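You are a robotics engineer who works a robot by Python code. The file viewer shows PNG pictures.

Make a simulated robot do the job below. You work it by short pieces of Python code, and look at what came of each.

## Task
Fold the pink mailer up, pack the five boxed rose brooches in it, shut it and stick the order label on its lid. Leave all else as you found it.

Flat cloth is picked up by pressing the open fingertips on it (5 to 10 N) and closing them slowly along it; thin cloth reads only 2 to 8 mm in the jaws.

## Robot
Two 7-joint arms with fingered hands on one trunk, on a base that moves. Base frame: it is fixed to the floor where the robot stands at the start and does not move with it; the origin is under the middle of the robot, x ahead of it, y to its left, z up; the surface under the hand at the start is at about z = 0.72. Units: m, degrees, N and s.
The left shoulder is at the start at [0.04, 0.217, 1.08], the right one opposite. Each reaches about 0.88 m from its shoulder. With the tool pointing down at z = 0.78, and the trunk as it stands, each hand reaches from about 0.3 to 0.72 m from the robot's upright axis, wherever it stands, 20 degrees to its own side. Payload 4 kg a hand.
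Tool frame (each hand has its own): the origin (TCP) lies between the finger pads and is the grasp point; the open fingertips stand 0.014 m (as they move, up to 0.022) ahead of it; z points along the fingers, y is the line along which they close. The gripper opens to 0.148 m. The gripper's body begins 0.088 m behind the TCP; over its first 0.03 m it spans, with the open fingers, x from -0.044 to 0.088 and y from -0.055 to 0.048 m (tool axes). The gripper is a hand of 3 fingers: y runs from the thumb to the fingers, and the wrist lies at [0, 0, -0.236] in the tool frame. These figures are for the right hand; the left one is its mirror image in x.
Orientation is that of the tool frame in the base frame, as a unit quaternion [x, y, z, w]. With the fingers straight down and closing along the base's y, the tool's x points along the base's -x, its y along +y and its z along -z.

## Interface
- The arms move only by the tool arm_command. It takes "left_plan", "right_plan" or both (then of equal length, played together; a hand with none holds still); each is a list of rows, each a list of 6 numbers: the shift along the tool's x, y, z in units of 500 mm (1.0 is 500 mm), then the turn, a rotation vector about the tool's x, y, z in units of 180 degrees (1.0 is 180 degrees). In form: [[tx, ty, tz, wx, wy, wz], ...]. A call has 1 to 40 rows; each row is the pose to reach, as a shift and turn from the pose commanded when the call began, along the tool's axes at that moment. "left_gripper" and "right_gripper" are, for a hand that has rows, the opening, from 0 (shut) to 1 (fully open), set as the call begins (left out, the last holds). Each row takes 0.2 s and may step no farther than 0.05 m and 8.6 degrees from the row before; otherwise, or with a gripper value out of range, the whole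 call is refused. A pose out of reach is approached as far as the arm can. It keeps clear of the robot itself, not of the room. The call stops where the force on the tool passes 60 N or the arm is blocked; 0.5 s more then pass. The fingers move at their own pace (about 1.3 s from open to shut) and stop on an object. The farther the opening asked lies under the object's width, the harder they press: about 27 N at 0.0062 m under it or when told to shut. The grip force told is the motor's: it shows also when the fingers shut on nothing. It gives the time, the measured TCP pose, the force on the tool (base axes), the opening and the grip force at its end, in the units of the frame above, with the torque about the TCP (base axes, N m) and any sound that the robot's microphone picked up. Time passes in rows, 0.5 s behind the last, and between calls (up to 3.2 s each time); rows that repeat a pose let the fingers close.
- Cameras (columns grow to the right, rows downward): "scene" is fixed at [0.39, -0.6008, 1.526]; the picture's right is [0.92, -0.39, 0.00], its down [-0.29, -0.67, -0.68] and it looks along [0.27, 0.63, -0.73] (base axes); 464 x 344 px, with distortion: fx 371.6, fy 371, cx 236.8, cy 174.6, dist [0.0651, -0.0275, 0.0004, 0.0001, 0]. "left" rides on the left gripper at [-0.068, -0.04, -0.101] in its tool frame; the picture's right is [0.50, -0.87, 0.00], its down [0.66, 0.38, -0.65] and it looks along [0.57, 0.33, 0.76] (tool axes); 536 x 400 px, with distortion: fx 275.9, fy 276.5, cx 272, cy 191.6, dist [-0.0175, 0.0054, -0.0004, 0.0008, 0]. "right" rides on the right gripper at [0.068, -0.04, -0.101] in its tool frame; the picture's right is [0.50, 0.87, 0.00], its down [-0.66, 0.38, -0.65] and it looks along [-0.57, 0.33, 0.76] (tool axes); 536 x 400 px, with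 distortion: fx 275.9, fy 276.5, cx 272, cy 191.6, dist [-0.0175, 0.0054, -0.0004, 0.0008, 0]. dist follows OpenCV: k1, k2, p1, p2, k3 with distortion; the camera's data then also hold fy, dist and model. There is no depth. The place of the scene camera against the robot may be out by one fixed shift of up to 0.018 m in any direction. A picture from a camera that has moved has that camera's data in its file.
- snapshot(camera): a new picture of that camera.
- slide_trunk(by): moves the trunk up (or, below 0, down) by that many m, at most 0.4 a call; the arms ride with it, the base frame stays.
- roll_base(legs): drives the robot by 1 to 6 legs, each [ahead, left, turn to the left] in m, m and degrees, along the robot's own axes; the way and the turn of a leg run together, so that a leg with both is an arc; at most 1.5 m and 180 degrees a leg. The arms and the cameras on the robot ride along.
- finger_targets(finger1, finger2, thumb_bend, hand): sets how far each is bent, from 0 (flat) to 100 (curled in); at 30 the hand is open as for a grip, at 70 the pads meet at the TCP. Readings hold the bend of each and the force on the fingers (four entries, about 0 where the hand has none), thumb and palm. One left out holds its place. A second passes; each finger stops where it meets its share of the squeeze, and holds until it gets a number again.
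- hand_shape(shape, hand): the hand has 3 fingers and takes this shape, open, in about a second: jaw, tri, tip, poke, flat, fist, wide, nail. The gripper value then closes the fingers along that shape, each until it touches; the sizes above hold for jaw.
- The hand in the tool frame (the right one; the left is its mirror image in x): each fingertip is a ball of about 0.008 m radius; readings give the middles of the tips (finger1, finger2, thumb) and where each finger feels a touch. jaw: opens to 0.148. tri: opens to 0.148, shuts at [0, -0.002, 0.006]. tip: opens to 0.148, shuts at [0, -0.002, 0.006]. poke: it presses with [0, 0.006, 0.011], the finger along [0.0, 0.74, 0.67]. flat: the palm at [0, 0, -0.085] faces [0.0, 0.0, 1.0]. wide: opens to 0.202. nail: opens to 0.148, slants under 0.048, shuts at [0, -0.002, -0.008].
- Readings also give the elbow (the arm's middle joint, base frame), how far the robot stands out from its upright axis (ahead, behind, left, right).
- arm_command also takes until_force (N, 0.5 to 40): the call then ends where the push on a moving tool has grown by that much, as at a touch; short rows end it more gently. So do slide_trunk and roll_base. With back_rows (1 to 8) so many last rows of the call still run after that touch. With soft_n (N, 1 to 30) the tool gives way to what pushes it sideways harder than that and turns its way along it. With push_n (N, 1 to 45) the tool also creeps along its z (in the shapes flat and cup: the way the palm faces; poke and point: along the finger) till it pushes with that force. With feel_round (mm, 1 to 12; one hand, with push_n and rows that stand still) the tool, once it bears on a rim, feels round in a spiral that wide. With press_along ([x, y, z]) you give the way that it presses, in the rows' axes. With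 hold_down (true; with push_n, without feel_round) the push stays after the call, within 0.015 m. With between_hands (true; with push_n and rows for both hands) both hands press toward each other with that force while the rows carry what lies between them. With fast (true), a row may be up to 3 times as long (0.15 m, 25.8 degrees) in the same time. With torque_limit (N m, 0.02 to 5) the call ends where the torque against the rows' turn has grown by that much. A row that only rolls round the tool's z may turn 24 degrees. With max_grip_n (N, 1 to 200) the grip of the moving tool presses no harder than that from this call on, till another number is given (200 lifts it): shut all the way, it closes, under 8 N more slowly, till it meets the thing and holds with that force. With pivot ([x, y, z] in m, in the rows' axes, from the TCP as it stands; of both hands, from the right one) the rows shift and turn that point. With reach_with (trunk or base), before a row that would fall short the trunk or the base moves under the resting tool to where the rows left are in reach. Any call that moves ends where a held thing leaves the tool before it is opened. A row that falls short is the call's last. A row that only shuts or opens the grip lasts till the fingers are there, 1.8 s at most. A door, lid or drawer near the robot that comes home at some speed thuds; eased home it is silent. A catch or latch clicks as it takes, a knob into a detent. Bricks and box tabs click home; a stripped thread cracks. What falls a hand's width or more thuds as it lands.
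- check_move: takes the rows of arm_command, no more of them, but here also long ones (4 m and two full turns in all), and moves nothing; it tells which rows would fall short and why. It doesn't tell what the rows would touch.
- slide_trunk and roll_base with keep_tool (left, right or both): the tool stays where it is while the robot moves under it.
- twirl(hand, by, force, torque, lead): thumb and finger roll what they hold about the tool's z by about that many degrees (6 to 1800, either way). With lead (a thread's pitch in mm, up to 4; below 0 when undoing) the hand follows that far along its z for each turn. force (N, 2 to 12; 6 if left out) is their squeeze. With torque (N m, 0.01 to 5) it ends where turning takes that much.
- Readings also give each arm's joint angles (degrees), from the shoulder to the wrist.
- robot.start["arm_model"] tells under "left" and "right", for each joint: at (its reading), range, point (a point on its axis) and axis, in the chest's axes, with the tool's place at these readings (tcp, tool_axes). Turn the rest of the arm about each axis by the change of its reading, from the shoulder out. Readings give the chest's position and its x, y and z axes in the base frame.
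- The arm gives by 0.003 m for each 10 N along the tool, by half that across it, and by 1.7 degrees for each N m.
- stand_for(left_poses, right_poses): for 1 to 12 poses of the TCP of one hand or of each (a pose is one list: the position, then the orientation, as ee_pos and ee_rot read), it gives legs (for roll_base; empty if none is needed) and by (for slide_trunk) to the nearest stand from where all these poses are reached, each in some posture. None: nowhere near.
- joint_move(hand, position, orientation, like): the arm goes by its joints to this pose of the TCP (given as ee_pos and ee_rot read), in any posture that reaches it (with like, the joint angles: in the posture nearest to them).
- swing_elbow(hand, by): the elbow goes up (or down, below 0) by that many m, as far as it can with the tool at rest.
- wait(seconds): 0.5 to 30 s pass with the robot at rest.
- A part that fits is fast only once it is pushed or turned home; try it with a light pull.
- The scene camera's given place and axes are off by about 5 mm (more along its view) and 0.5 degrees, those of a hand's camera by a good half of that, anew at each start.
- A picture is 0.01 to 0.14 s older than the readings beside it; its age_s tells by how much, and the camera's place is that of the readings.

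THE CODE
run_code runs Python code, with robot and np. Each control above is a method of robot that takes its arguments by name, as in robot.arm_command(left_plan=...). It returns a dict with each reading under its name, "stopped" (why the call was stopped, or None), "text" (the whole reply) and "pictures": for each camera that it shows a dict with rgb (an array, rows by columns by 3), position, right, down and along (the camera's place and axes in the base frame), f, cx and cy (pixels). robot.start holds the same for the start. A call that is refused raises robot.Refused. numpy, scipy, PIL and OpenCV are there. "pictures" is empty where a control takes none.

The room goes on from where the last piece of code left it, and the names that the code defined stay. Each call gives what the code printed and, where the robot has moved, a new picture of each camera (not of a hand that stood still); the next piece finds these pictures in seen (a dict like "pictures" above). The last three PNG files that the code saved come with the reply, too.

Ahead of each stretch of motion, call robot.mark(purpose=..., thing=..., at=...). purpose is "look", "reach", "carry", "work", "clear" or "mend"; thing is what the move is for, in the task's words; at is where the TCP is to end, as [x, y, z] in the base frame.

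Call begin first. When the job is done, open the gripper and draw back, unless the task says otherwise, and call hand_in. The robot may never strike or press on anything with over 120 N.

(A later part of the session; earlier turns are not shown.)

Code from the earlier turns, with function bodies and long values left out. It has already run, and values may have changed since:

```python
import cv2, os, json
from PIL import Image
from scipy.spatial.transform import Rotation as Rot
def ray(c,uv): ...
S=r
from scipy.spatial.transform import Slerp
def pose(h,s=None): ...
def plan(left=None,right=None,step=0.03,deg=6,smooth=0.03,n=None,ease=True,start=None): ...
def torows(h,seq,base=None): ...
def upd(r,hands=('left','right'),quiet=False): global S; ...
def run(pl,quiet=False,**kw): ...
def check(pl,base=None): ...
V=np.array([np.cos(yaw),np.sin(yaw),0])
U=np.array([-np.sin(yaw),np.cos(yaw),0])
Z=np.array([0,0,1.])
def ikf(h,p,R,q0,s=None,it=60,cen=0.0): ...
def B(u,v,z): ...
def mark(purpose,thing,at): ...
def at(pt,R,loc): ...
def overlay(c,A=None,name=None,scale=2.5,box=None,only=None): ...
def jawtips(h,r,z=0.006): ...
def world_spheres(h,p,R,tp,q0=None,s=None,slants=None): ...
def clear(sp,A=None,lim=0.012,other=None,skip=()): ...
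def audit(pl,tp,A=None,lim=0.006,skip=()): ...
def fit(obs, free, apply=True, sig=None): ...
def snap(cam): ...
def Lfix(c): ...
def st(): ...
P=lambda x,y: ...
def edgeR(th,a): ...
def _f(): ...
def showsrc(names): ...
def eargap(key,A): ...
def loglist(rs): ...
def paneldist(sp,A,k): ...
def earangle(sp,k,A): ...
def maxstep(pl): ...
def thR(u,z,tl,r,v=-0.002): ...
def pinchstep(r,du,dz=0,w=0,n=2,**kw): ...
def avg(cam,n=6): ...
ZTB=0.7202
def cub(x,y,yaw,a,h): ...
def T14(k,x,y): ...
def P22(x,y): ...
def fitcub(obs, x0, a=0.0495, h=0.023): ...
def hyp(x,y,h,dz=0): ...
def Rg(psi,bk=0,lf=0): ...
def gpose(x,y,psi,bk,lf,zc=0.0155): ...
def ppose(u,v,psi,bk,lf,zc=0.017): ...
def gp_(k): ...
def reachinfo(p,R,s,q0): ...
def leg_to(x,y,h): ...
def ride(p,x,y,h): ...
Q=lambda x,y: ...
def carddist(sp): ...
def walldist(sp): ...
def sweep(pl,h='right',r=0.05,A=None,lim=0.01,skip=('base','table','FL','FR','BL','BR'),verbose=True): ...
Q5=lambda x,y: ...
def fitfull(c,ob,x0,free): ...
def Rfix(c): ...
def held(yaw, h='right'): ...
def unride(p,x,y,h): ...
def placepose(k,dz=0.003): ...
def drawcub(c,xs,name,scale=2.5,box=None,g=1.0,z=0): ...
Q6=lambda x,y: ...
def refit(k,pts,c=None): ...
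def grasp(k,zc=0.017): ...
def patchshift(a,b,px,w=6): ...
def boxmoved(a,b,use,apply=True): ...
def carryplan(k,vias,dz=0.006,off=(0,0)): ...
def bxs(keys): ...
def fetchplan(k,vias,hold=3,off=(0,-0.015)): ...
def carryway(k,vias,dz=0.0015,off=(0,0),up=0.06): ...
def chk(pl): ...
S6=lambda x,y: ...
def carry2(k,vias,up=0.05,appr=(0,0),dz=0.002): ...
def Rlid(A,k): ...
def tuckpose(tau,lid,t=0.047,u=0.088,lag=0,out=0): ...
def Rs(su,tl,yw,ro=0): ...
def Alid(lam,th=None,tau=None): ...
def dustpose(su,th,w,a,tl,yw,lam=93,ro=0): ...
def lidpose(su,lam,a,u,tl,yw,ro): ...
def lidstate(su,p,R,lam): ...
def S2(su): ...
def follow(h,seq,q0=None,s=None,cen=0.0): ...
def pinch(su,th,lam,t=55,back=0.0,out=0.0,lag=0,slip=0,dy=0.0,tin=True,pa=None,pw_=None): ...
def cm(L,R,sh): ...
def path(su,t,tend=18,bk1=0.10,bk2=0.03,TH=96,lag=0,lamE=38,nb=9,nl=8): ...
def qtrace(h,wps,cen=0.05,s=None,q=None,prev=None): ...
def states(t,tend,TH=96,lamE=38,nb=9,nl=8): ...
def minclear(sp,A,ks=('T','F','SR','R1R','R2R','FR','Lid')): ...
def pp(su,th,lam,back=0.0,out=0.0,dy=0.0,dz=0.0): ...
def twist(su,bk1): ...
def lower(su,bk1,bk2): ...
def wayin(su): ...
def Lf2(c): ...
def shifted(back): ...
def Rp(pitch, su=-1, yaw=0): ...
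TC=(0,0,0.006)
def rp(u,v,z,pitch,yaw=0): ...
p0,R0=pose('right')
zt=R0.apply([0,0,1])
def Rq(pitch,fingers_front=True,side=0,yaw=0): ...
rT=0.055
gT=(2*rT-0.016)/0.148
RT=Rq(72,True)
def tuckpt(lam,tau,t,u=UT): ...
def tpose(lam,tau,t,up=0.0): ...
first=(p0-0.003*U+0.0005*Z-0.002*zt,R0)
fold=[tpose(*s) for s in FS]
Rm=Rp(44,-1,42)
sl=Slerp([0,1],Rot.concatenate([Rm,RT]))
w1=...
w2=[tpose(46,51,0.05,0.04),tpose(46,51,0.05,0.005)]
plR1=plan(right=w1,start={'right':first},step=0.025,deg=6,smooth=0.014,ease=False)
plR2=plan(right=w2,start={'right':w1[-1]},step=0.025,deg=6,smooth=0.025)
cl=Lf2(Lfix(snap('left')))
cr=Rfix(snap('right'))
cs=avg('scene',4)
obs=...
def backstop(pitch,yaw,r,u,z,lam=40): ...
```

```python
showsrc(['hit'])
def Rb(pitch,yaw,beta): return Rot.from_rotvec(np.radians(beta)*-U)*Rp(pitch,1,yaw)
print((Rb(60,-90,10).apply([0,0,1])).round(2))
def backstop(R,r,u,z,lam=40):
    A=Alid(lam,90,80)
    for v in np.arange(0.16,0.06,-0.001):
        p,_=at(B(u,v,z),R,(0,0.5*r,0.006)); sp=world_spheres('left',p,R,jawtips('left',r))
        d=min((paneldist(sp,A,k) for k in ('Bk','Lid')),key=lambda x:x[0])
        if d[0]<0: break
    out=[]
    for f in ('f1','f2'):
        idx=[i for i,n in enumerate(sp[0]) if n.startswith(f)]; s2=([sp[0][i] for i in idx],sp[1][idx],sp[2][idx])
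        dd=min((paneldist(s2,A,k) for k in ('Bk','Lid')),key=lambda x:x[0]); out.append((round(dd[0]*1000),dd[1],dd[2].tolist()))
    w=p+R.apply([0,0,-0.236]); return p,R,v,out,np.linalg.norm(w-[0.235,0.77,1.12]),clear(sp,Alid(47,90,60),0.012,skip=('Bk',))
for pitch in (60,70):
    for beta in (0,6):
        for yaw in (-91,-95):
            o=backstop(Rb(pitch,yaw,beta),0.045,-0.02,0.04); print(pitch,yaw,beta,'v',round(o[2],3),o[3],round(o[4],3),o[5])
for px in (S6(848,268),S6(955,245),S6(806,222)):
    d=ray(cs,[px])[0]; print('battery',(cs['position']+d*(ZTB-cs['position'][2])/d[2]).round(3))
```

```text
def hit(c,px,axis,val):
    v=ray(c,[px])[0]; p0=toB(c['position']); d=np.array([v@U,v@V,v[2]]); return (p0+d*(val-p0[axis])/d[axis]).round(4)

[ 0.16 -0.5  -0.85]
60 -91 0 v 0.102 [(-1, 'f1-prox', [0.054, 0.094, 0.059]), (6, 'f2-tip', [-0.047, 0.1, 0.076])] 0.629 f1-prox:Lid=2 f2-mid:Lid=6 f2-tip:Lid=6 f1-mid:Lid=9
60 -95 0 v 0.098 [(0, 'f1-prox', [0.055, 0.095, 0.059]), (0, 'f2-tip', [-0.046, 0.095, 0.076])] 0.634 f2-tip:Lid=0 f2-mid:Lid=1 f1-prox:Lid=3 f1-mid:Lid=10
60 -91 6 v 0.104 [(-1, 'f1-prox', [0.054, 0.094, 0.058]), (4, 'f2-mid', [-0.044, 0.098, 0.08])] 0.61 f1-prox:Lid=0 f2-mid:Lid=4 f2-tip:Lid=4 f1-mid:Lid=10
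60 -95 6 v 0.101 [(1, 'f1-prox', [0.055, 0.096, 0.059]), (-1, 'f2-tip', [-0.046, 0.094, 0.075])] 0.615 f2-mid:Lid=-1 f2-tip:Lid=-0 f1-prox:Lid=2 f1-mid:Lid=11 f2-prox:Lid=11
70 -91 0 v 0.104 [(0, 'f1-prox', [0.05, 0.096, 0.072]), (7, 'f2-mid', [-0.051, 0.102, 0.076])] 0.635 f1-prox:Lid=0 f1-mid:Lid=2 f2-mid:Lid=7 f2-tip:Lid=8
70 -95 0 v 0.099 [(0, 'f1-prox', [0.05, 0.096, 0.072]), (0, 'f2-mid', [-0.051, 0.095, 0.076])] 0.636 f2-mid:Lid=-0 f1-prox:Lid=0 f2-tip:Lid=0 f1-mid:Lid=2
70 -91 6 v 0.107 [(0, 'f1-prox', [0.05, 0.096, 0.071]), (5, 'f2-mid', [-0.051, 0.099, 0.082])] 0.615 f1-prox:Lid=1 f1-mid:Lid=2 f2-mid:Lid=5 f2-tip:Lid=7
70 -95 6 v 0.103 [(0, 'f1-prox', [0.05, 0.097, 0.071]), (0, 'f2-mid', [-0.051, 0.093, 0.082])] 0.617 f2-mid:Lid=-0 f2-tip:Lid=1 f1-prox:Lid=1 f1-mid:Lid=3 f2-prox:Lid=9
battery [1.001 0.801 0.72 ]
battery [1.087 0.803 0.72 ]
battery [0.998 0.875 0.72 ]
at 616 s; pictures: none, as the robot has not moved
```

```python
rB=0.045; gB=(2*rB-0.016)/0.148; RB=Rb(62,-94,5)
o=backstop(RB,rB,-0.02,0.038); print(o[2:]); vB=o[2]
def bpose(v,u=-0.02,z=0.038): return at(B(u+0.004,v,z),RB,(0,0.5*rB,0.006))
def lp(u,v,z,pitch,yaw=0): return at(B(u+0.004,v,z),Rp(pitch,1,-yaw),TC)
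pL,RL=pose('left'); ztL=RL.apply([0,0,1]); firstL=(pL+0.002*U+0.0005*Z-0.002*ztL,RL)
wl1=[(pL+0.005*U+0.001*Z-0.034*ztL,RL),lp(0.148,-0.062,0.128,9,12),lp(0.172,-0.030,0.135,20,25),lp(0.172,0.035,0.135,40,44),lp(0.150,0.105,0.115,53,64)]
wl2=[at(B(0.085,0.150,0.085),Rb(60,-84,4),TC),bpose(vB+0.028,0.0,0.045),bpose(vB+0.006)]
plL1=plan(left=wl1,start={'left':firstL},step=0.028,deg=6,smooth=0.014,ease=False); plL1['left']=[firstL]+plL1['left']
plL2=plan(left=wl2,start={'left':wl1[-1]},step=0.025,deg=6,smooth=0.02)
print(len(plL1['left']),len(plL2['left']),maxstep({'left':plL1['left']+plL2['left']}))
check({'left':plL1['left']+plL2['left']})
off=lambda pl:{'left':[(p-0.004*U,R) for p,R in pl['left']]}
A_=Alid(47,90,57)
sweep(off(plL1),'left',0.015,A_,lim=0.008); audit(off(plL2),{'left':jawtips('left',rB)},A_,lim=0.015)
qtrace('left',wl1+wl2,cen=0.02);
print([ (p+R.apply([0,0,-0.236])).round(2).tolist() for p,R in (plL1['left']+plL2['left'])[::3]])
```

```text
(np.float64(0.10099999999999995), [(0, 'f1-prox', [0.054, 0.095, 0.059]), (-1, 'f2-mid', [-0.045, 0.094, 0.078])], np.float64(0.6166096413184358), 'f2-mid:Lid=-0 f2-tip:Lid=0 f1-prox:Lid=1 f1-mid:Lid=10 f2-prox:Lid=11')
16 9 {'left': (np.float64(0.0307), np.float64(6.45))}
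every row is in reach
left fingertips at the last pose, as now bent (base frame): [[0.838, 0.547, 0.761], [0.838, 0.538, 0.765], [0.851, 0.542, 0.763]]
   0 f2-prox:T=-2 th-tip:DL=-1 f1-prox:F=1 f2-mid:T=2 f1-mid:F=3 f2-tip:DL=4 f1-tip:DL=5 th-mid:DL=7 f2-prox:other f2-tip=39
   1 f2-prox:T=-2 f2-mid:T=-0 th-tip:DL=5 f2-tip:DL=6 f1-tip:DL=7
   ik short left 0.0081 [ 113.   41. -147.  108.   -3.   -6.   17.]
   ik short left 0.0126 [ 112.   37. -147.  100.   -9.    5.   17.]
{'card': (0.492, 'f1-tip', 0), 'wall': (0.27, 'th-prox', 15), 'disp': (0.509, 'wrist', 0)} q end [108.0, 29.0, -146.0, 82.0, -18.0, 27.0, 12.0]
audit 9 rows:
  8 l: f2-mid:Bk=5 f2-mid:Lid=5 f2-tip:Bk=6 f2-tip:Lid=6 f1-prox:Bk=6 f1-prox:Lid=7 f1-mid:Bk=8 f1-tip:table=13 f1-mid:Lid=13
   [ 0.112 -0.063  0.124] wrist [0.413 0.658 0.874] elbow [0.38 0.93 0.83] [  25.   30.  -77.  132.  -15. -109.   21.] 0.0
   [ 0.153 -0.068  0.129] wrist [0.412 0.752 0.888] elbow [0.33 1.02 0.87] [ 21.  47. -68. 138. -18. -81.  11.] 0.0
   [ 0.178 -0.035  0.137] wrist [0.47  0.824 0.94 ] elbow [0.35 1.08 0.96] [ 33.  60. -66. 136.   5. -57.  -3.] 0.0
   [0.179 0.032 0.139] wrist [0.607 0.86  1.013] elbow [0.43 1.07 1.05] [ 68.  59. -83. 115.  70. -42. -57.] 0.0
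   [0.157 0.103 0.12 ] wrist [0.747 0.843 1.03 ] elbow [0.51 0.99 1.03] [  70.   41.  -73.   82.  111.  -69. -101.] 0.0
   [0.088 0.149 0.09 ] wrist [0.83  0.765 1.015] elbow [0.57 0.86 1.  ] [  68.   17.  -55.   50.  107.  -92. -124.] 0.0
   [0.005 0.151 0.052] wrist [0.85  0.676 0.983] elbow [0.58 0.74 1.02] [  70.   -2.  -46.   24.   95.  -91. -143.] 0.0
   [-0.015  0.129  0.045] wrist [0.828 0.655 0.976] elbow [0.57 0.76 0.98] [  65.    1.  -47.   39.   94.  -93. -132.] 0.0
[[0.44, 0.66, 0.87], [0.41, 0.74, 0.89], [0.47, 0.82, 0.94], [0.55, 0.85, 0.98], [0.64, 0.86, 1.02], [0.75, 0.84, 1.03], [0.8, 0.79, 1.02], [0.84, 0.71, 0.99], [0.83, 0.66, 0.98]]
at 616 s; pictures: scene
```

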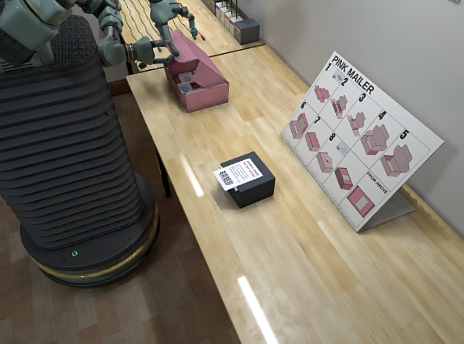

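```python
def q6min(h,seq):
    q=np.array(S[h+'_joint angles']); o=[]
    for p,R in seq:
        q,e=ikf(h,p,R,q); o.append(np.r_[q,e*1000])
    return np.array(o)
for a in (((25,20),(48,34),(60,58)),((27,16),(52,28),(64,52)),((24,14),(50,22),(64,48))):
    wl1=[(pL+0.005*U+0.001*Z-0.034*ztL,RL),lp(0.148,-0.062,0.128,9,9),lp(0.170,-0.025,0.135,*a[0]),lp(0.170,0.040,0.132,*a[1]),lp(0.148,0.105,0.115,*a[2])]
    wl2=[at(B(0.085,0.146,0.085),Rb(63,-78,7),TC),bpose(vB+0.024,0.0,0.045),bpose(vB+0.006)]
    wl2[1]=at(B(0.004,vB+0.024,0.045),Rb(62,-91,7),(0,0.5*rB,0.006))
    plL1=plan(left=wl1,start={'left':firstL},step=0.028,deg=6,smooth=0.014,ease=False); plL1['left']=[firstL]+plL1['left']
    plL2=plan(left=wl2,start={'left':wl1[-1]},step=0.025,deg=6,smooth=0.02)
    Q=q6min('left',plL1['left']+plL2['left']); print(a,len(Q),'q6',Q[:,5].round(0).tolist(),'\n q4',Q[:,3].round(0).tolist(),'\n q3',Q[:,2].round(0).tolist(),Q[:,7].max().round(1))
    print(robot.check_move(left_plan=torows('left',plL1['left']+plL2['left']))['text'][:150])
```

```text
((25, 20), (48, 34), (60, 58)) 25 q6 [-134.0, -138.0, -131.0, -120.0, -109.0, -96.0, -82.0, -69.0, -57.0, -44.0, -33.0, -22.0, -15.0, 3.0, 16.0, 28.0, 30.0, 33.0, 37.0, 42.0, 46.0, 50.0, 54.0, 57.0, 59.0] 
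 q4 [127.0, 132.0, 136.0, 139.0, 140.0, 140.0, 138.0, 135.0, 131.0, 126.0, 120.0, 114.0, 107.0, 102.0, 92.0, 83.0, 80.0, 76.0, 70.0, 63.0, 56.0, 50.0, 43.0, 40.0, 40.0] 
 q3 [-106.0, -106.0, -115.0, -124.0, -129.0, -133.0, -138.0, -141.0, -144.0, -147.0, -147.0, -147.0, -147.0, -147.0, -147.0, -144.0, -142.0, -139.0, -136.0, -133.0, -131.0, -129.0, -128.0, -127.0, -127.0] 140.3
every row is in reach
left fingertips at the last pose, as now bent (base frame): [[0.838, 0.547, 0.761], [0.838, 0.538, 0.765], [0.851, 0.542, 0.763]
((27, 16), (52, 28), (64, 52)) 26 q6 [-134.0, -138.0, -131.0, -120.0, -111.0, -99.0, -87.0, -75.0, -63.0, -51.0, -39.0, -28.0, -21.0, -18.0, -27.0, -38.0, -40.0, -41.0, -44.0, -47.0, -51.0, -55.0, -58.0, -62.0, -64.0, -65.0] 
 q4 [127.0, 132.0, 136.0, 139.0, 141.0, 141.0, 139.0, 136.0, 132.0, 127.0, 121.0, 114.0, 108.0, 100.0, 93.0, 84.0, 82.0, 79.0, 75.0, 69.0, 62.0, 56.0, 49.0, 43.0, 40.0, 40.0] 
 q3 [-106.0, -106.0, -115.0, -123.0, -126.0, -129.0, -132.0, -134.0, -137.0, -141.0, -145.0, -147.0, -147.0, -147.0, -140.0, -132.0, -130.0, -127.0, -123.0, -119.0, -114.0, -112.0, -109.0, -108.0, -107.0, -107.0] 0.2
every row is in reach
left fingertips at the last pose, as now bent (base frame): [[0.838, 0.547, 0.761], [0.838, 0.538, 0.765], [0.851, 0.542, 0.763]
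((24, 14), (50, 22), (64, 48)) 26 q6 [-134.0, -138.0, -131.0, -121.0, -111.0, -99.0, -88.0, -77.0, -66.0, -55.0, -43.0, -32.0, -24.0, -20.0, -24.0, -35.0, -37.0, -39.0, -42.0, -46.0, -51.0, -55.0, -58.0, -61.0, -64.0, -66.0] 
 q4 [127.0, 131.0, 136.0, 139.0, 140.0, 140.0, 138.0, 135.0, 131.0, 126.0, 120.0, 114.0, 108.0, 101.0, 94.0, 86.0, 84.0, 81.0, 77.0, 71.0, 64.0, 57.0, 50.0, 44.0, 40.0, 40.0] 
 q3 [-106.0, -106.0, -114.0, -123.0, -126.0, -128.0, -131.0, -132.0, -135.0, -138.0, -142.0, -147.0, -147.0, -147.0, -144.0, -135.0, -132.0, -129.0, -125.0, -120.0, -115.0, -111.0, -109.0, -107.0, -107.0, -106.0] 0.2
every row is in reach
left fingertips at the last pose, as now bent (base frame): [[0.838, 0.547, 0.761], [0.838, 0.538, 0.765], [0.851, 0.542, 0.763]
at 616 s; pictures: scene
```

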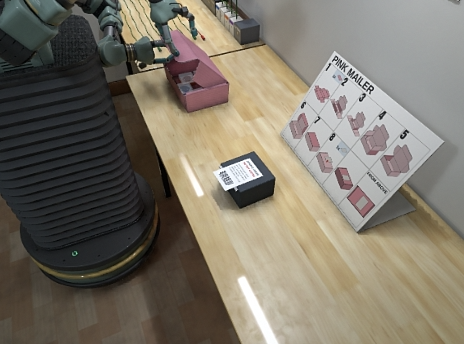

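```python
audit(off(plL2),{'left':jawtips('left',rB)},A_,lim=0.004); sweep(off({'left':plL1['left'][2:]}),'left',0.015,A_,lim=0.006)
pr,Rr=pose('right'); mark('work','the pink mailer\'s tuck',pr-0.0095*Z)
r=run(plan(right=[(pr-0.0095*Z-0.001*V,Rr)],n=2)); st()
ok=not r['stopped'] and 0.3<sum(S['right_finger forces'][:2])<5
if ok:
    mark('clear','the pink mailer\'s left dust flap',plL1['left'][4][0])
    r=upd(robot.arm_command(left_plan=[[0]*6],left_gripper=0.10),('left',)); st()
    if S['left_gripper_width']>0.011 and S['left_finger forces'][4]<4:
        mark('reach','the pink mailer\'s rear wall',wl2[-1][0])
        r=run(plL1); st()
        if not r['stopped']:
            r=run(plL2,left_gripper=gB); st()
cl=Lf2(Lfix(snap('left'))); cr=Rfix(snap('right')); cs=avg('scene',4)
overlay(cl,A_,'l.png',only=['Bk','Lid','T','DL','DR','SL','F','R1L','R1R'])
overlay(cr,A_,'r.png',only=['Bk','Lid','T','DL','DR','SR','F','R1L','R1R'])
overlay(cs,A_,'s.png',6,(100,0,300,190),only=['base','F','Bk','Lid','T','SR','DR']);
```

```text
audit 10 rows:
{'card': (0.485, 'f2-prox', 13), 'wall': (0.279, 'th-prox', 13), 'disp': (0.552, 'f1-prox', 0)} q end [107.0, 29.0, -135.0, 86.0, 123.0, -35.0, -85.0]
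t 617.1 stopped: None {}
  right pos [0.6661, 0.5429, 0.9202] F [-0.2, -0.1, 0.8] M [0.05, 0.03, -0.02] w 0.0937 gf 0.0 ff [0.0, 1.0, 0.1, 0.0, 0.0, 0.0] q [122.1, 8.6, -124.4, 113.3, 108.5, -64.4, -63.1]
   | left_touch: [-, -, [0.0003, -0.0039, 0.005]]
   | right_touch: [-, [-0.0475, 0.0324, 0.0154], -]
   | right joints allow a turn about the tool's z of: [250.0, -120.0]
t 617.1 None []
l F [ 0.7 -0.2 -0.2] ff [0.1, 0.0, 0.1, 0.0, 23.7, 0.0] tips [[0.104, -0.026, 0.1148], [0.1034, -0.0244, 0.1247], [0.1171, -0.0243, 0.1178]] touch [None, None, [0.1115, -0.0244, 0.1185]]
r F [-0.1 -0.2  0.8] ff [0.0, 1.0, 0.1, 0.0, 0.0, 0.0] tips [[-0.0613, -0.0697, 0.1844], [0.035, -0.0696, 0.1841], [-0.0139, 0.008, 0.2096]] touch [None, [0.0342, -0.0725, 0.1736], None]
t 618.1 stopped: None {}
  left pos [0.6802, 0.6648, 0.8406] F [0.4, 1.2, -2.2] M [-0.02, -0.13, -0.07] w 0.0143 gf 0.0 ff [0.0, 2.1, 0.0, 0.1, 0.0, 0.0] q [53.1, 29.1, -106.0, 126.9, 11.9, -134.4, 58.1]
   | left_mean force: [-0.53, 0.66, -0.46]
   | left_touch: [-, [0.0473, 0.0213, -0.059], -]
   | right_mean force: [0.24, -0.03, 1.64]
   | right_touch: [[0.0477, 0.033, 0.0155], [-0.0468, 0.0342, 0.0153], -]
   | left joints allow a turn about the tool's z of: [280.0, -180.0]
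t 618.1 None []
l F [ 1.2  0.4 -2.2] ff [0.0, 2.1, 0.0, 0.1, 0.0, 0.0] tips [[0.1025, -0.0262, 0.1101], [0.1027, -0.0248, 0.1262], [0.1213, -0.0243, 0.1177]] touch [None, [0.0868, -0.0819, 0.1729], None]
r F [-0.   0.4  3.4] ff [0.5, 2.3, 0.1, 0.1, 0.1, 0.0] tips [[-0.0611, -0.0695, 0.1848], [0.0348, -0.0709, 0.1837], [-0.0137, 0.0083, 0.21]] touch [[-0.0608, -0.0726, 0.1738], [0.0337, -0.074, 0.1736], None]
t 622.6 stopped: None {}
  left pos [0.8112, 0.7134, 0.841] F [0.2, 0.4, -0.2] M [0.01, -0.02, -0.03] w 0.016 gf 0.0 ff [0.0, 0.1, 0.0, 0.1, 0.0, 0.0] q [99.6, 34.8, -119.3, 87.5, 110.9, -47.3, -75.5]
   | right_touch: [-, [-0.0464, 0.033, 0.0154], -]
   | left joints allow a turn about the tool's z of: [100.0, -270.0]
t 622.6 None []
l F [ 0.4  0.2 -0.2] ff [0.0, 0.1, 0.0, 0.1, 0.0, 0.0] tips [[0.1568, 0.0914, 0.1098], [0.1384, 0.1063, 0.119], [0.1626, 0.1148, 0.1143]] touch []
r F [-1.4  1.8  2.1] ff [0.1, 1.2, 0.1, 0.1, 0.0, 0.1] tips [[-0.0615, -0.0699, 0.1845], [0.0344, -0.0713, 0.1834], [-0.0141, 0.0078, 0.2097]] touch [None, [0.0329, -0.0732, 0.1735], None]
t 626.2 stopped: None {}
  left pos [0.8415, 0.5434, 0.768] F [1.7, -0.8, -0.4] M [-0.05, 0.06, 0.05] w 0.0745 gf 0.2 ff [0.0, 1.8, 0.0, 0.0, 0.1, 0.1] q [78.8, 6.9, -97.0, 42.4, 131.6, -69.1, -138.7]
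   | left_touch: [-, [0.0499, 0.0361, -0.0097], -]
   | right_touch: [-, [-0.0462, 0.0338, 0.0147], -]
   | left joints allow a turn about the tool's z of: [30.0, -320.0]
t 626.2 None []
l F [-0.8  1.7 -0.4] ff [0.0, 1.8, 0.0, 0.0, 0.1, 0.1] tips [[0.0158, 0.111, 0.021], [-0.0526, 0.1039, 0.0568], [-0.0234, 0.1746, 0.044]] touch [None, [-0.0532, 0.0878, 0.0748], None]
r F [ 1.7 -0.5  1.3] ff [0.1, 1.1, 0.0, 0.1, 0.0, 0.0] tips [[-0.0621, -0.0691, 0.1853], [0.0343, -0.0691, 0.185], [-0.0147, 0.0086, 0.2105]] touch [None, [0.0321, -0.0734, 0.1748], None]
at 626 s; pictures: scene, right, left, l.png, r.png, s.png
```

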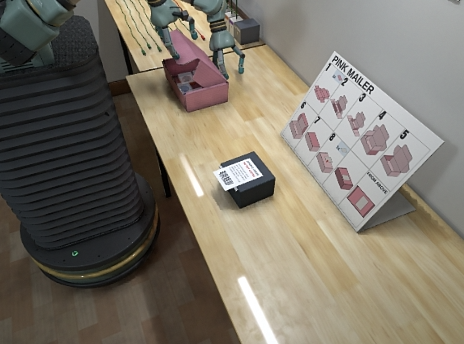

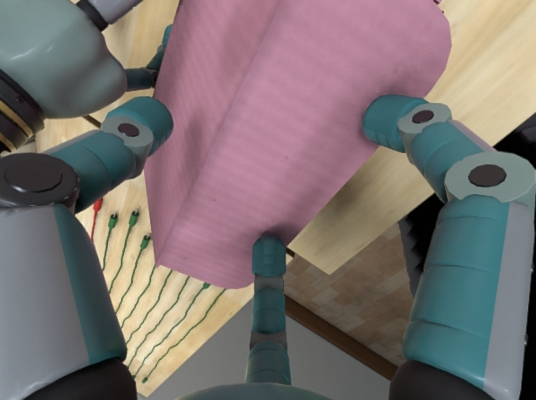

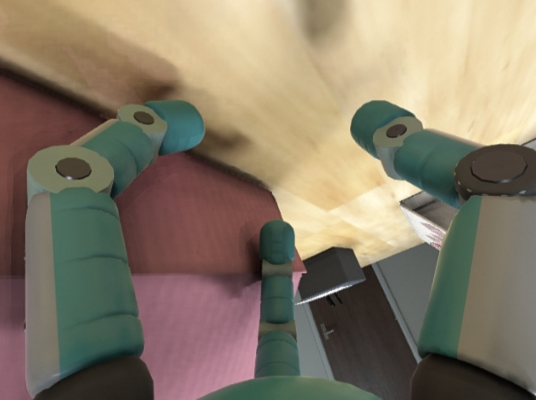

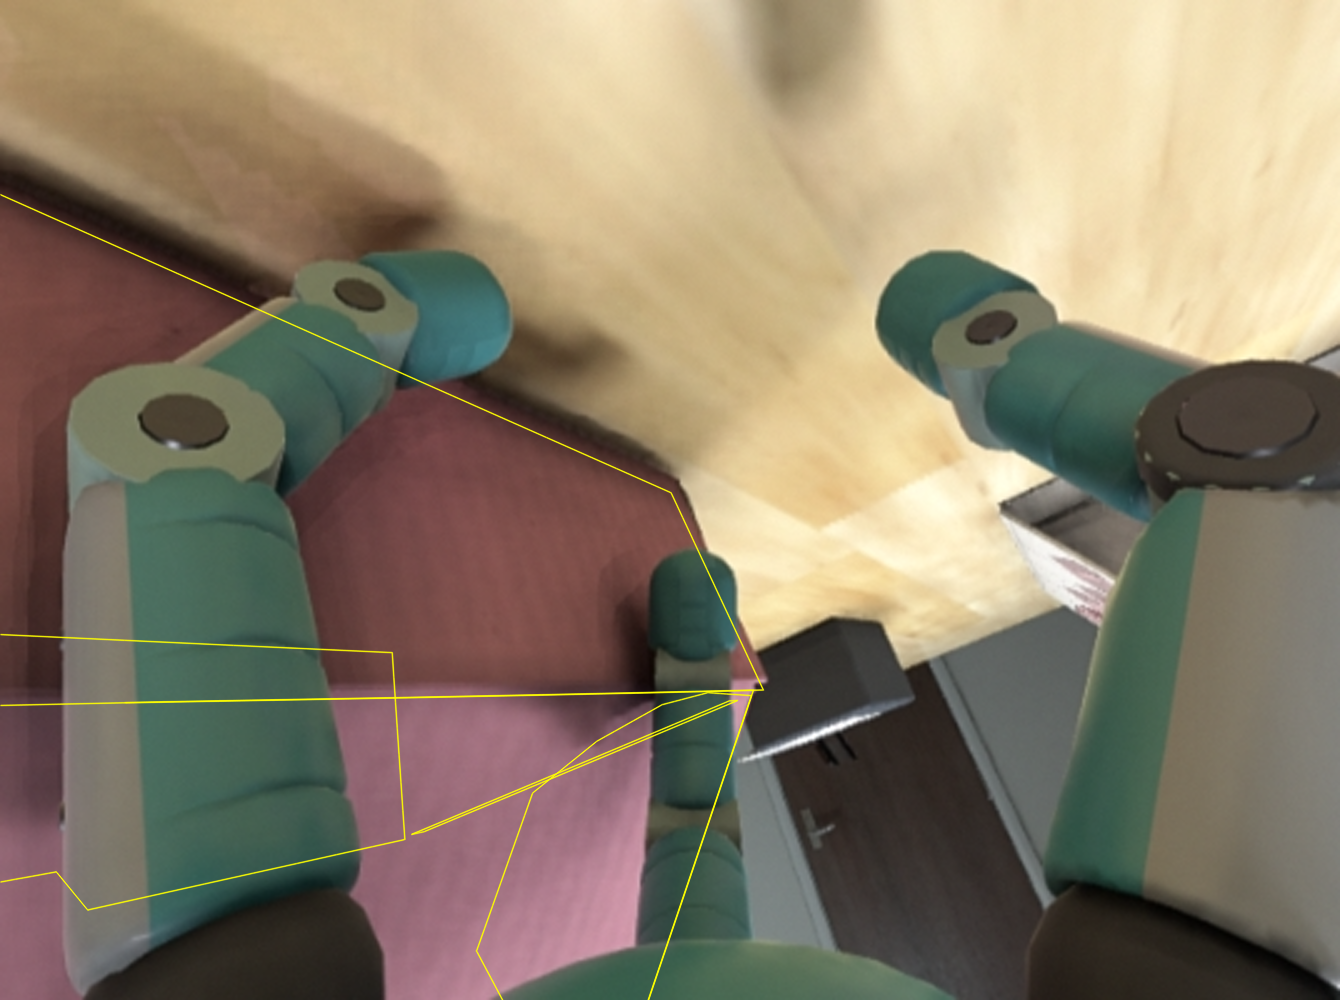

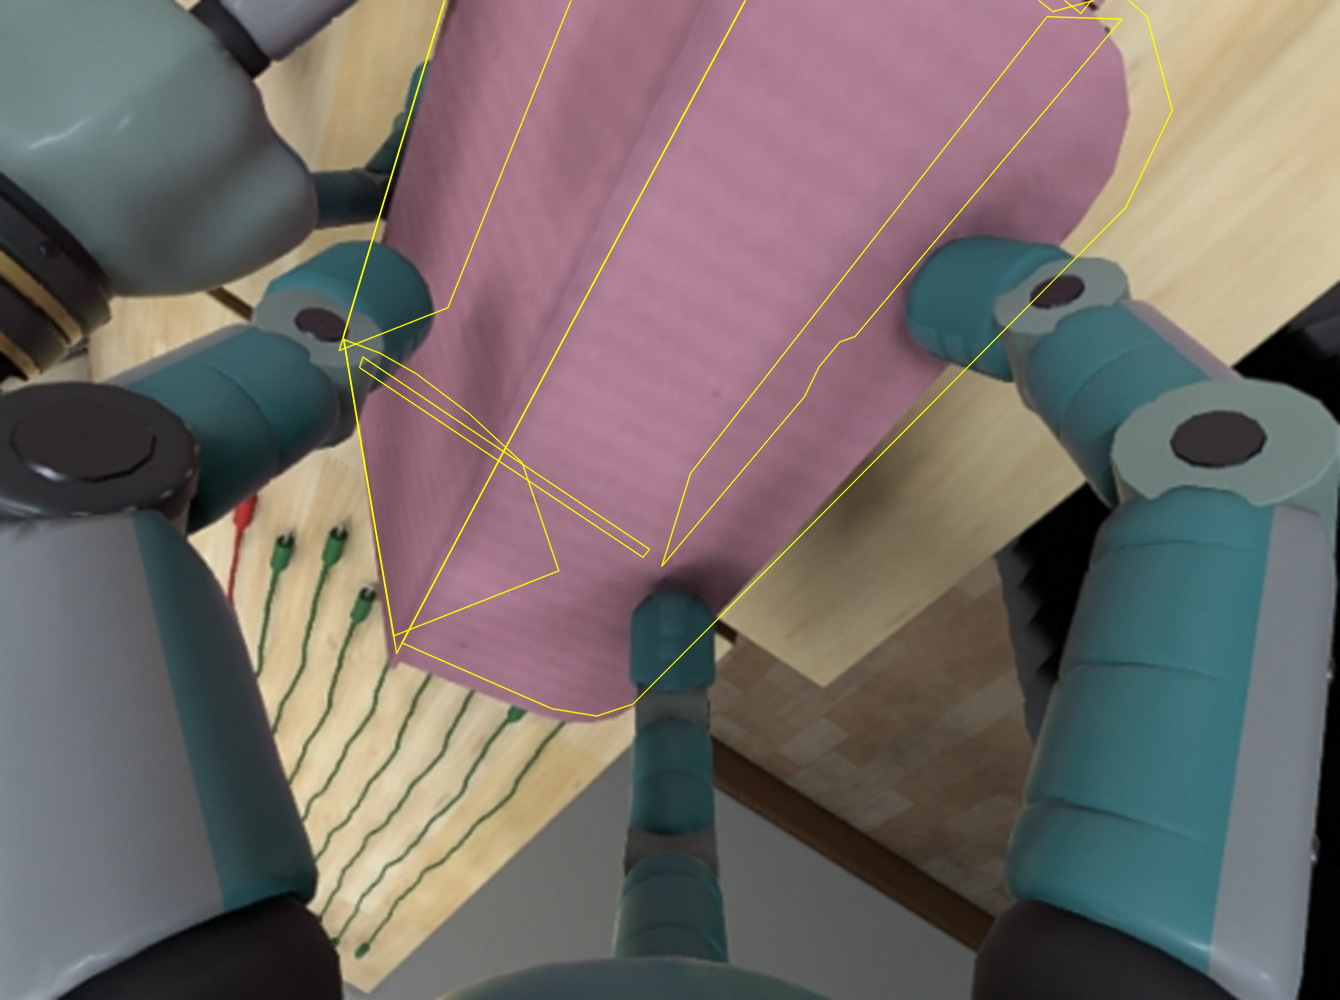

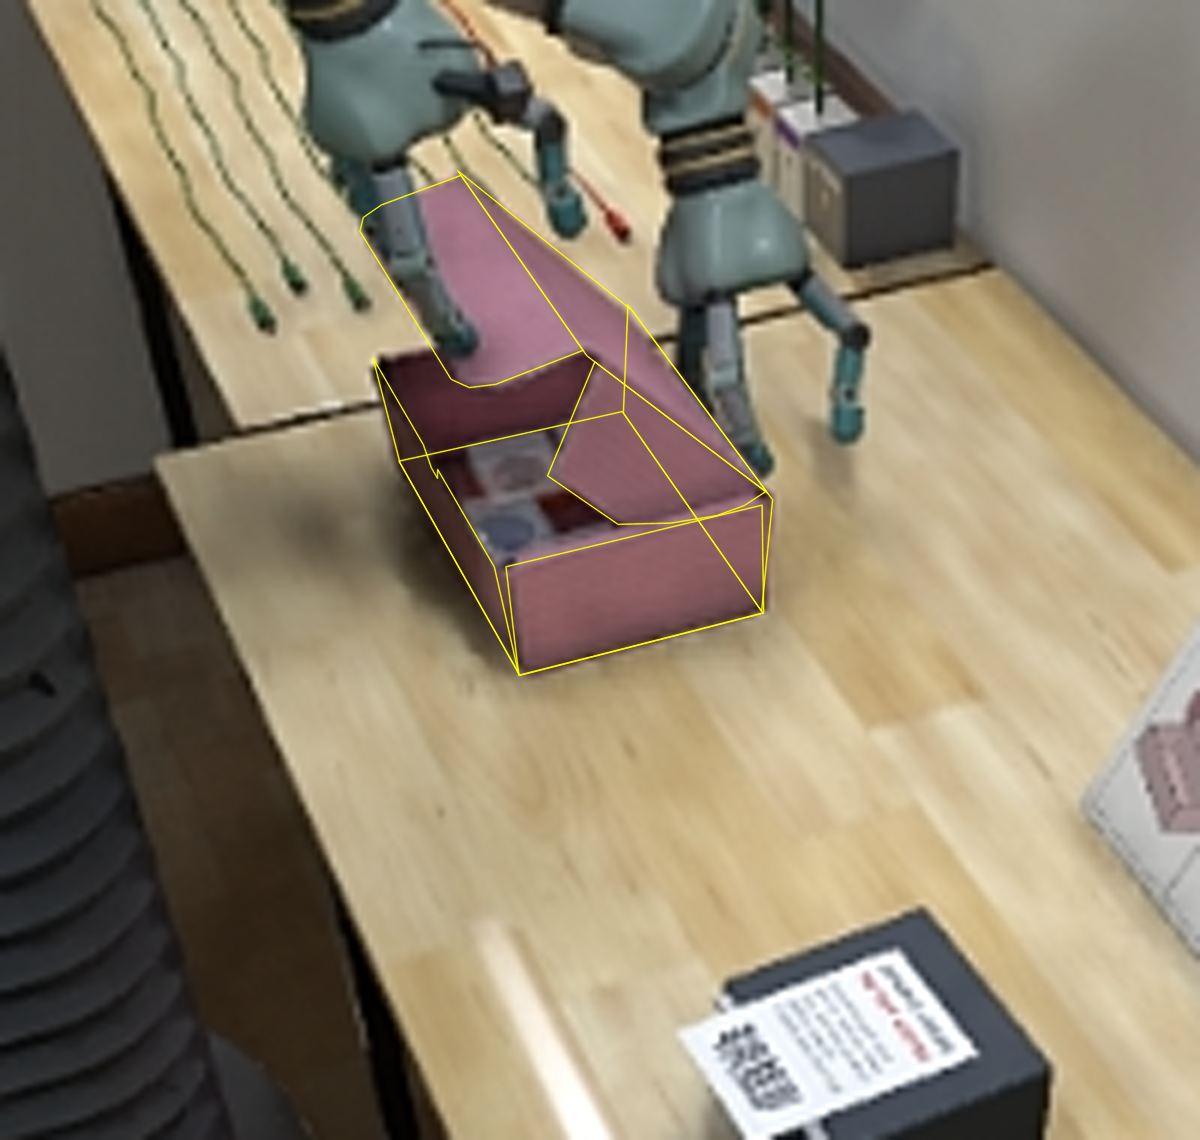

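```python
pl=plan(right=fold[1:4],step=0.009,deg=5,smooth=0.01); print(len(pl['right']))
mark('work','the pink mailer\'s tuck',fold[-1][0])
r=run(pl); st(); RB_=pl['right'][-1]
cl=Lf2(Lfix(snap('left'))); cr=Rfix(snap('right')); cs=avg('scene',6); A_=Alid(32,90,95)
overlay(cr,A_,'r.png',only=['Bk','Lid','T','DL','DR','SR','F','R1L','R1R'])
overlay(cs,A_,'s.png',10,(150,20,250,125),only=['F','Lid','T','SR'])
Image.fromarray(cv2.resize(cs['rgb'][20:125,150:250],None,fx=10,fy=10,interpolation=cv2.INTER_CUBIC)).save('s2.png')
```

```text
8
t 628.5 stopped: None {}
  right pos [0.6635, 0.5454, 0.8579] F [-2.3, -0.1, 4.2] M [0.08, 0.05, 0.13] w 0.0959 gf 0.2 ff [0.1, 2.8, 0.0, 0.0, 1.0, 0.0] q [115.3, 5.9, -128.5, 113.9, 96.6, -61.4, -55.5]
   | left_touch: [-, [0.0489, 0.0374, -0.01], -]
   | right_touch: [-, [-0.0527, 0.0261, 0.0149], [0.0005, -0.0492, 0.0108]]
   | right joints allow a turn about the tool's z of: [230.0, -120.0]
t 628.5 None []
l F [-0.7  2.2  0.4] ff [0.0, 1.8, 0.0, 0.1, 0.0, 0.0] tips [[0.0159, 0.1107, 0.0216], [-0.0513, 0.1031, 0.0574], [-0.0235, 0.1744, 0.0444]] touch [None, [-0.0521, 0.0865, 0.075], None]
r F [-0.  -2.3  4.2] ff [0.1, 2.8, 0.0, 0.0, 1.0, 0.0] tips [[-0.0592, -0.0733, 0.121], [0.038, -0.0741, 0.1215], [-0.0112, 0.0054, 0.1476]] touch [None, [0.042, -0.0691, 0.1136], [-0.011, 0.0014, 0.141]]
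at 629 s; pictures: scene, right, r.png, s.png, s2.png
```

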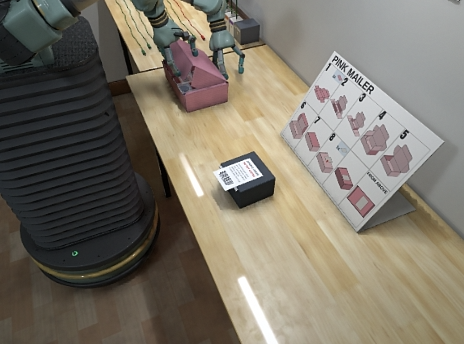

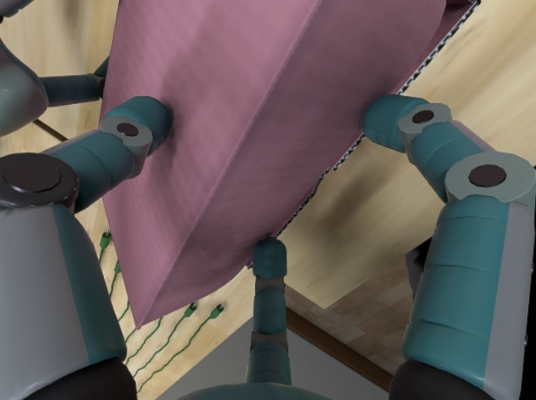

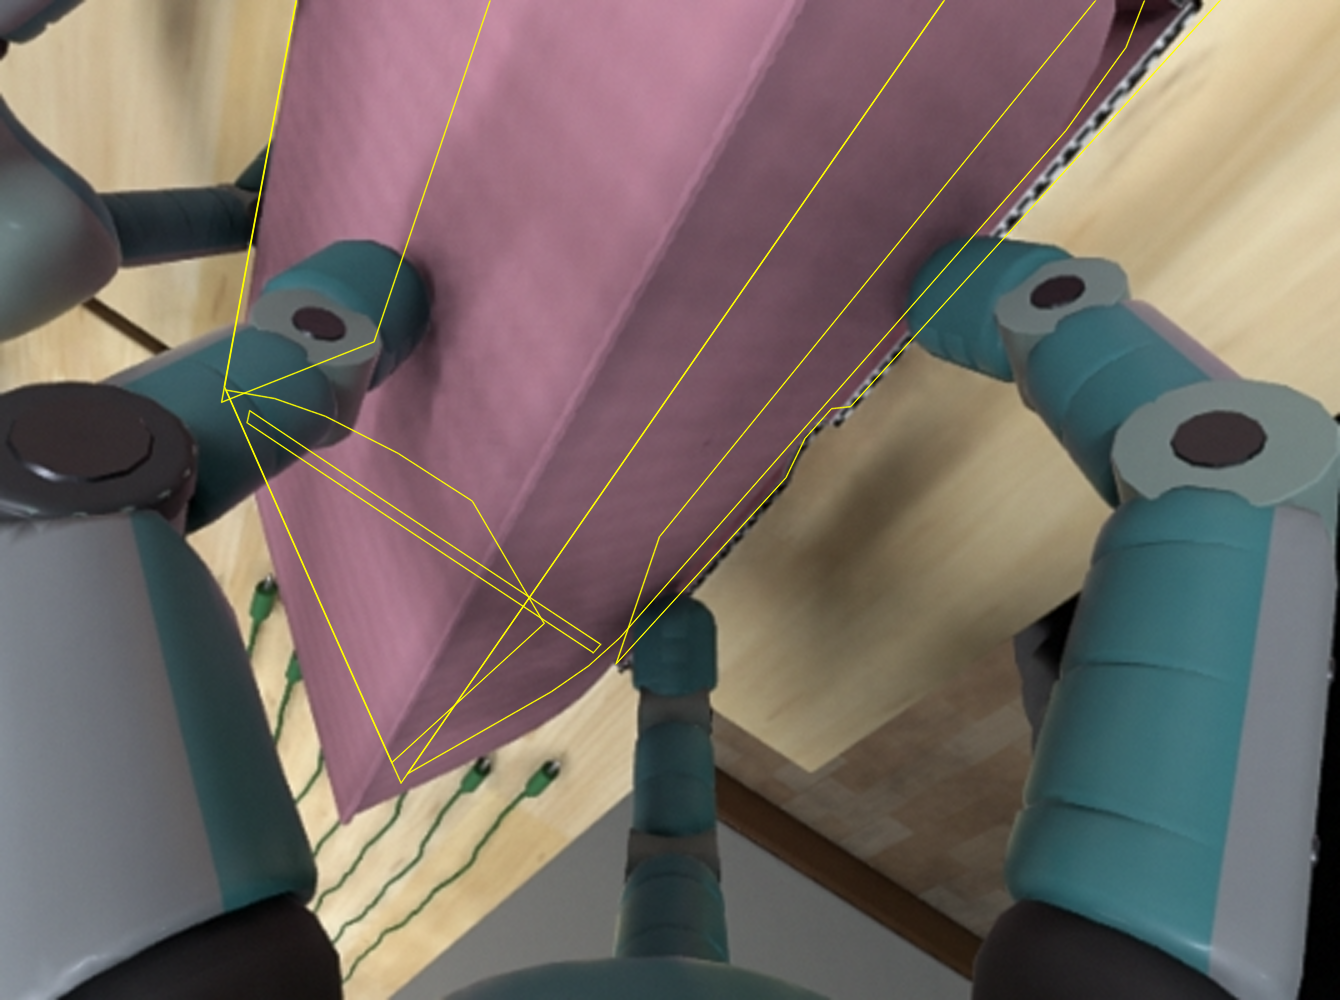

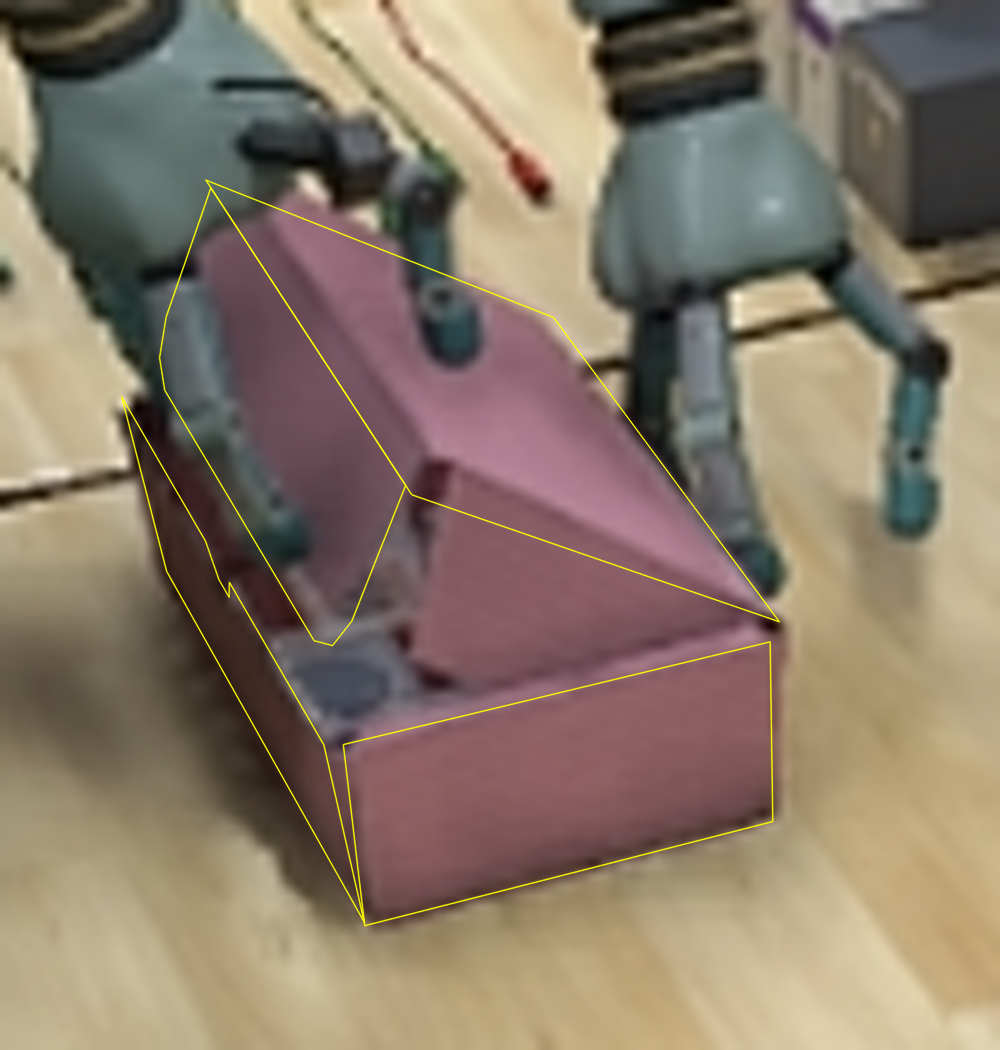

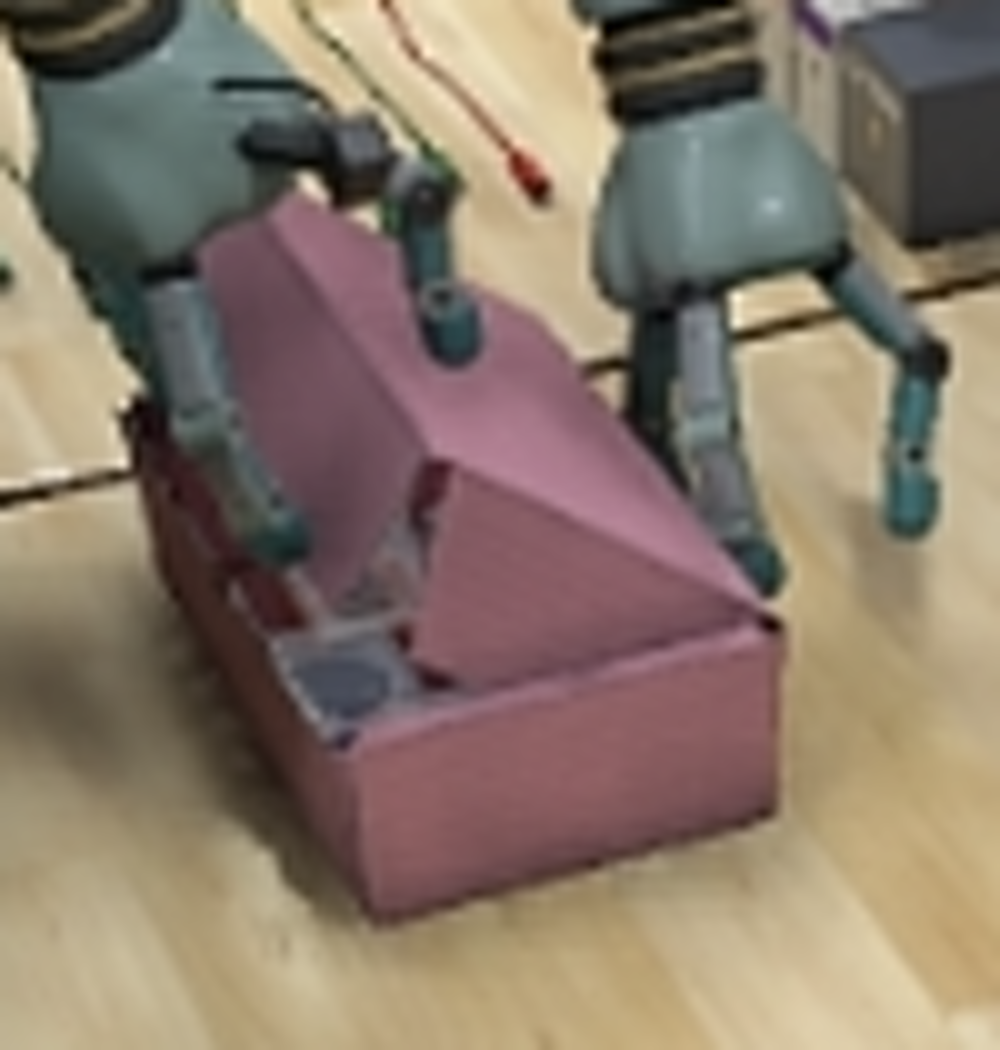

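```python
pl=plan(right=[tpose(27,99,0.043),tpose(22,99,0.042)],step=0.006,deg=5,smooth=0.01); print(len(pl['right']))
r=run(pl); st()
cr=Rfix(snap('right')); cs=avg('scene',6); A_=Alid(22,90,99)
overlay(cr,A_,'r.png',only=['Lid','T','F'])
Image.fromarray(cv2.resize(cs['rgb'][20:125,150:250],None,fx=10,fy=10,interpolation=cv2.INTER_CUBIC)).save('s2.png')
```

```text
5
t 630.1 stopped: None {}
  right pos [0.6622, 0.5433, 0.83] F [-4.2, -0.1, 6.3] M [0.01, -0.24, 0.15] w 0.0957 gf 0.0 ff [0.0, 2.7, 0.1, 0.1, 4.7, 0.1] q [110.6, 5.8, -128.8, 113.4, 91.4, -63.1, -51.7]
   | left_touch: [-, [0.0484, 0.0365, -0.0089], -]
   | right_touch: [-, [-0.0509, 0.0245, 0.0152], [-0.0001, -0.0504, 0.0104]]
   | right joints allow a turn about the tool's z of: [220.0, -120.0]
t 630.1 None []
l F [-0.  2.  0.] ff [0.1, 1.6, 0.0, 0.0, 0.0, 0.0] tips [[0.0159, 0.1107, 0.0215], [-0.0522, 0.1033, 0.0576], [-0.0234, 0.1743, 0.0444]] touch [None, [-0.0523, 0.0873, 0.0737], None]
r F [-0.  -4.2  6.3] ff [0.0, 2.7, 0.1, 0.1, 4.7, 0.1] tips [[-0.0613, -0.0746, 0.0931], [0.0338, -0.0749, 0.0929], [-0.0133, 0.004, 0.1201]] touch [None, [0.038, -0.0687, 0.0857], [-0.0124, 0.001, 0.1141]]
at 630 s; pictures: scene, right, r.png, s2.png
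```

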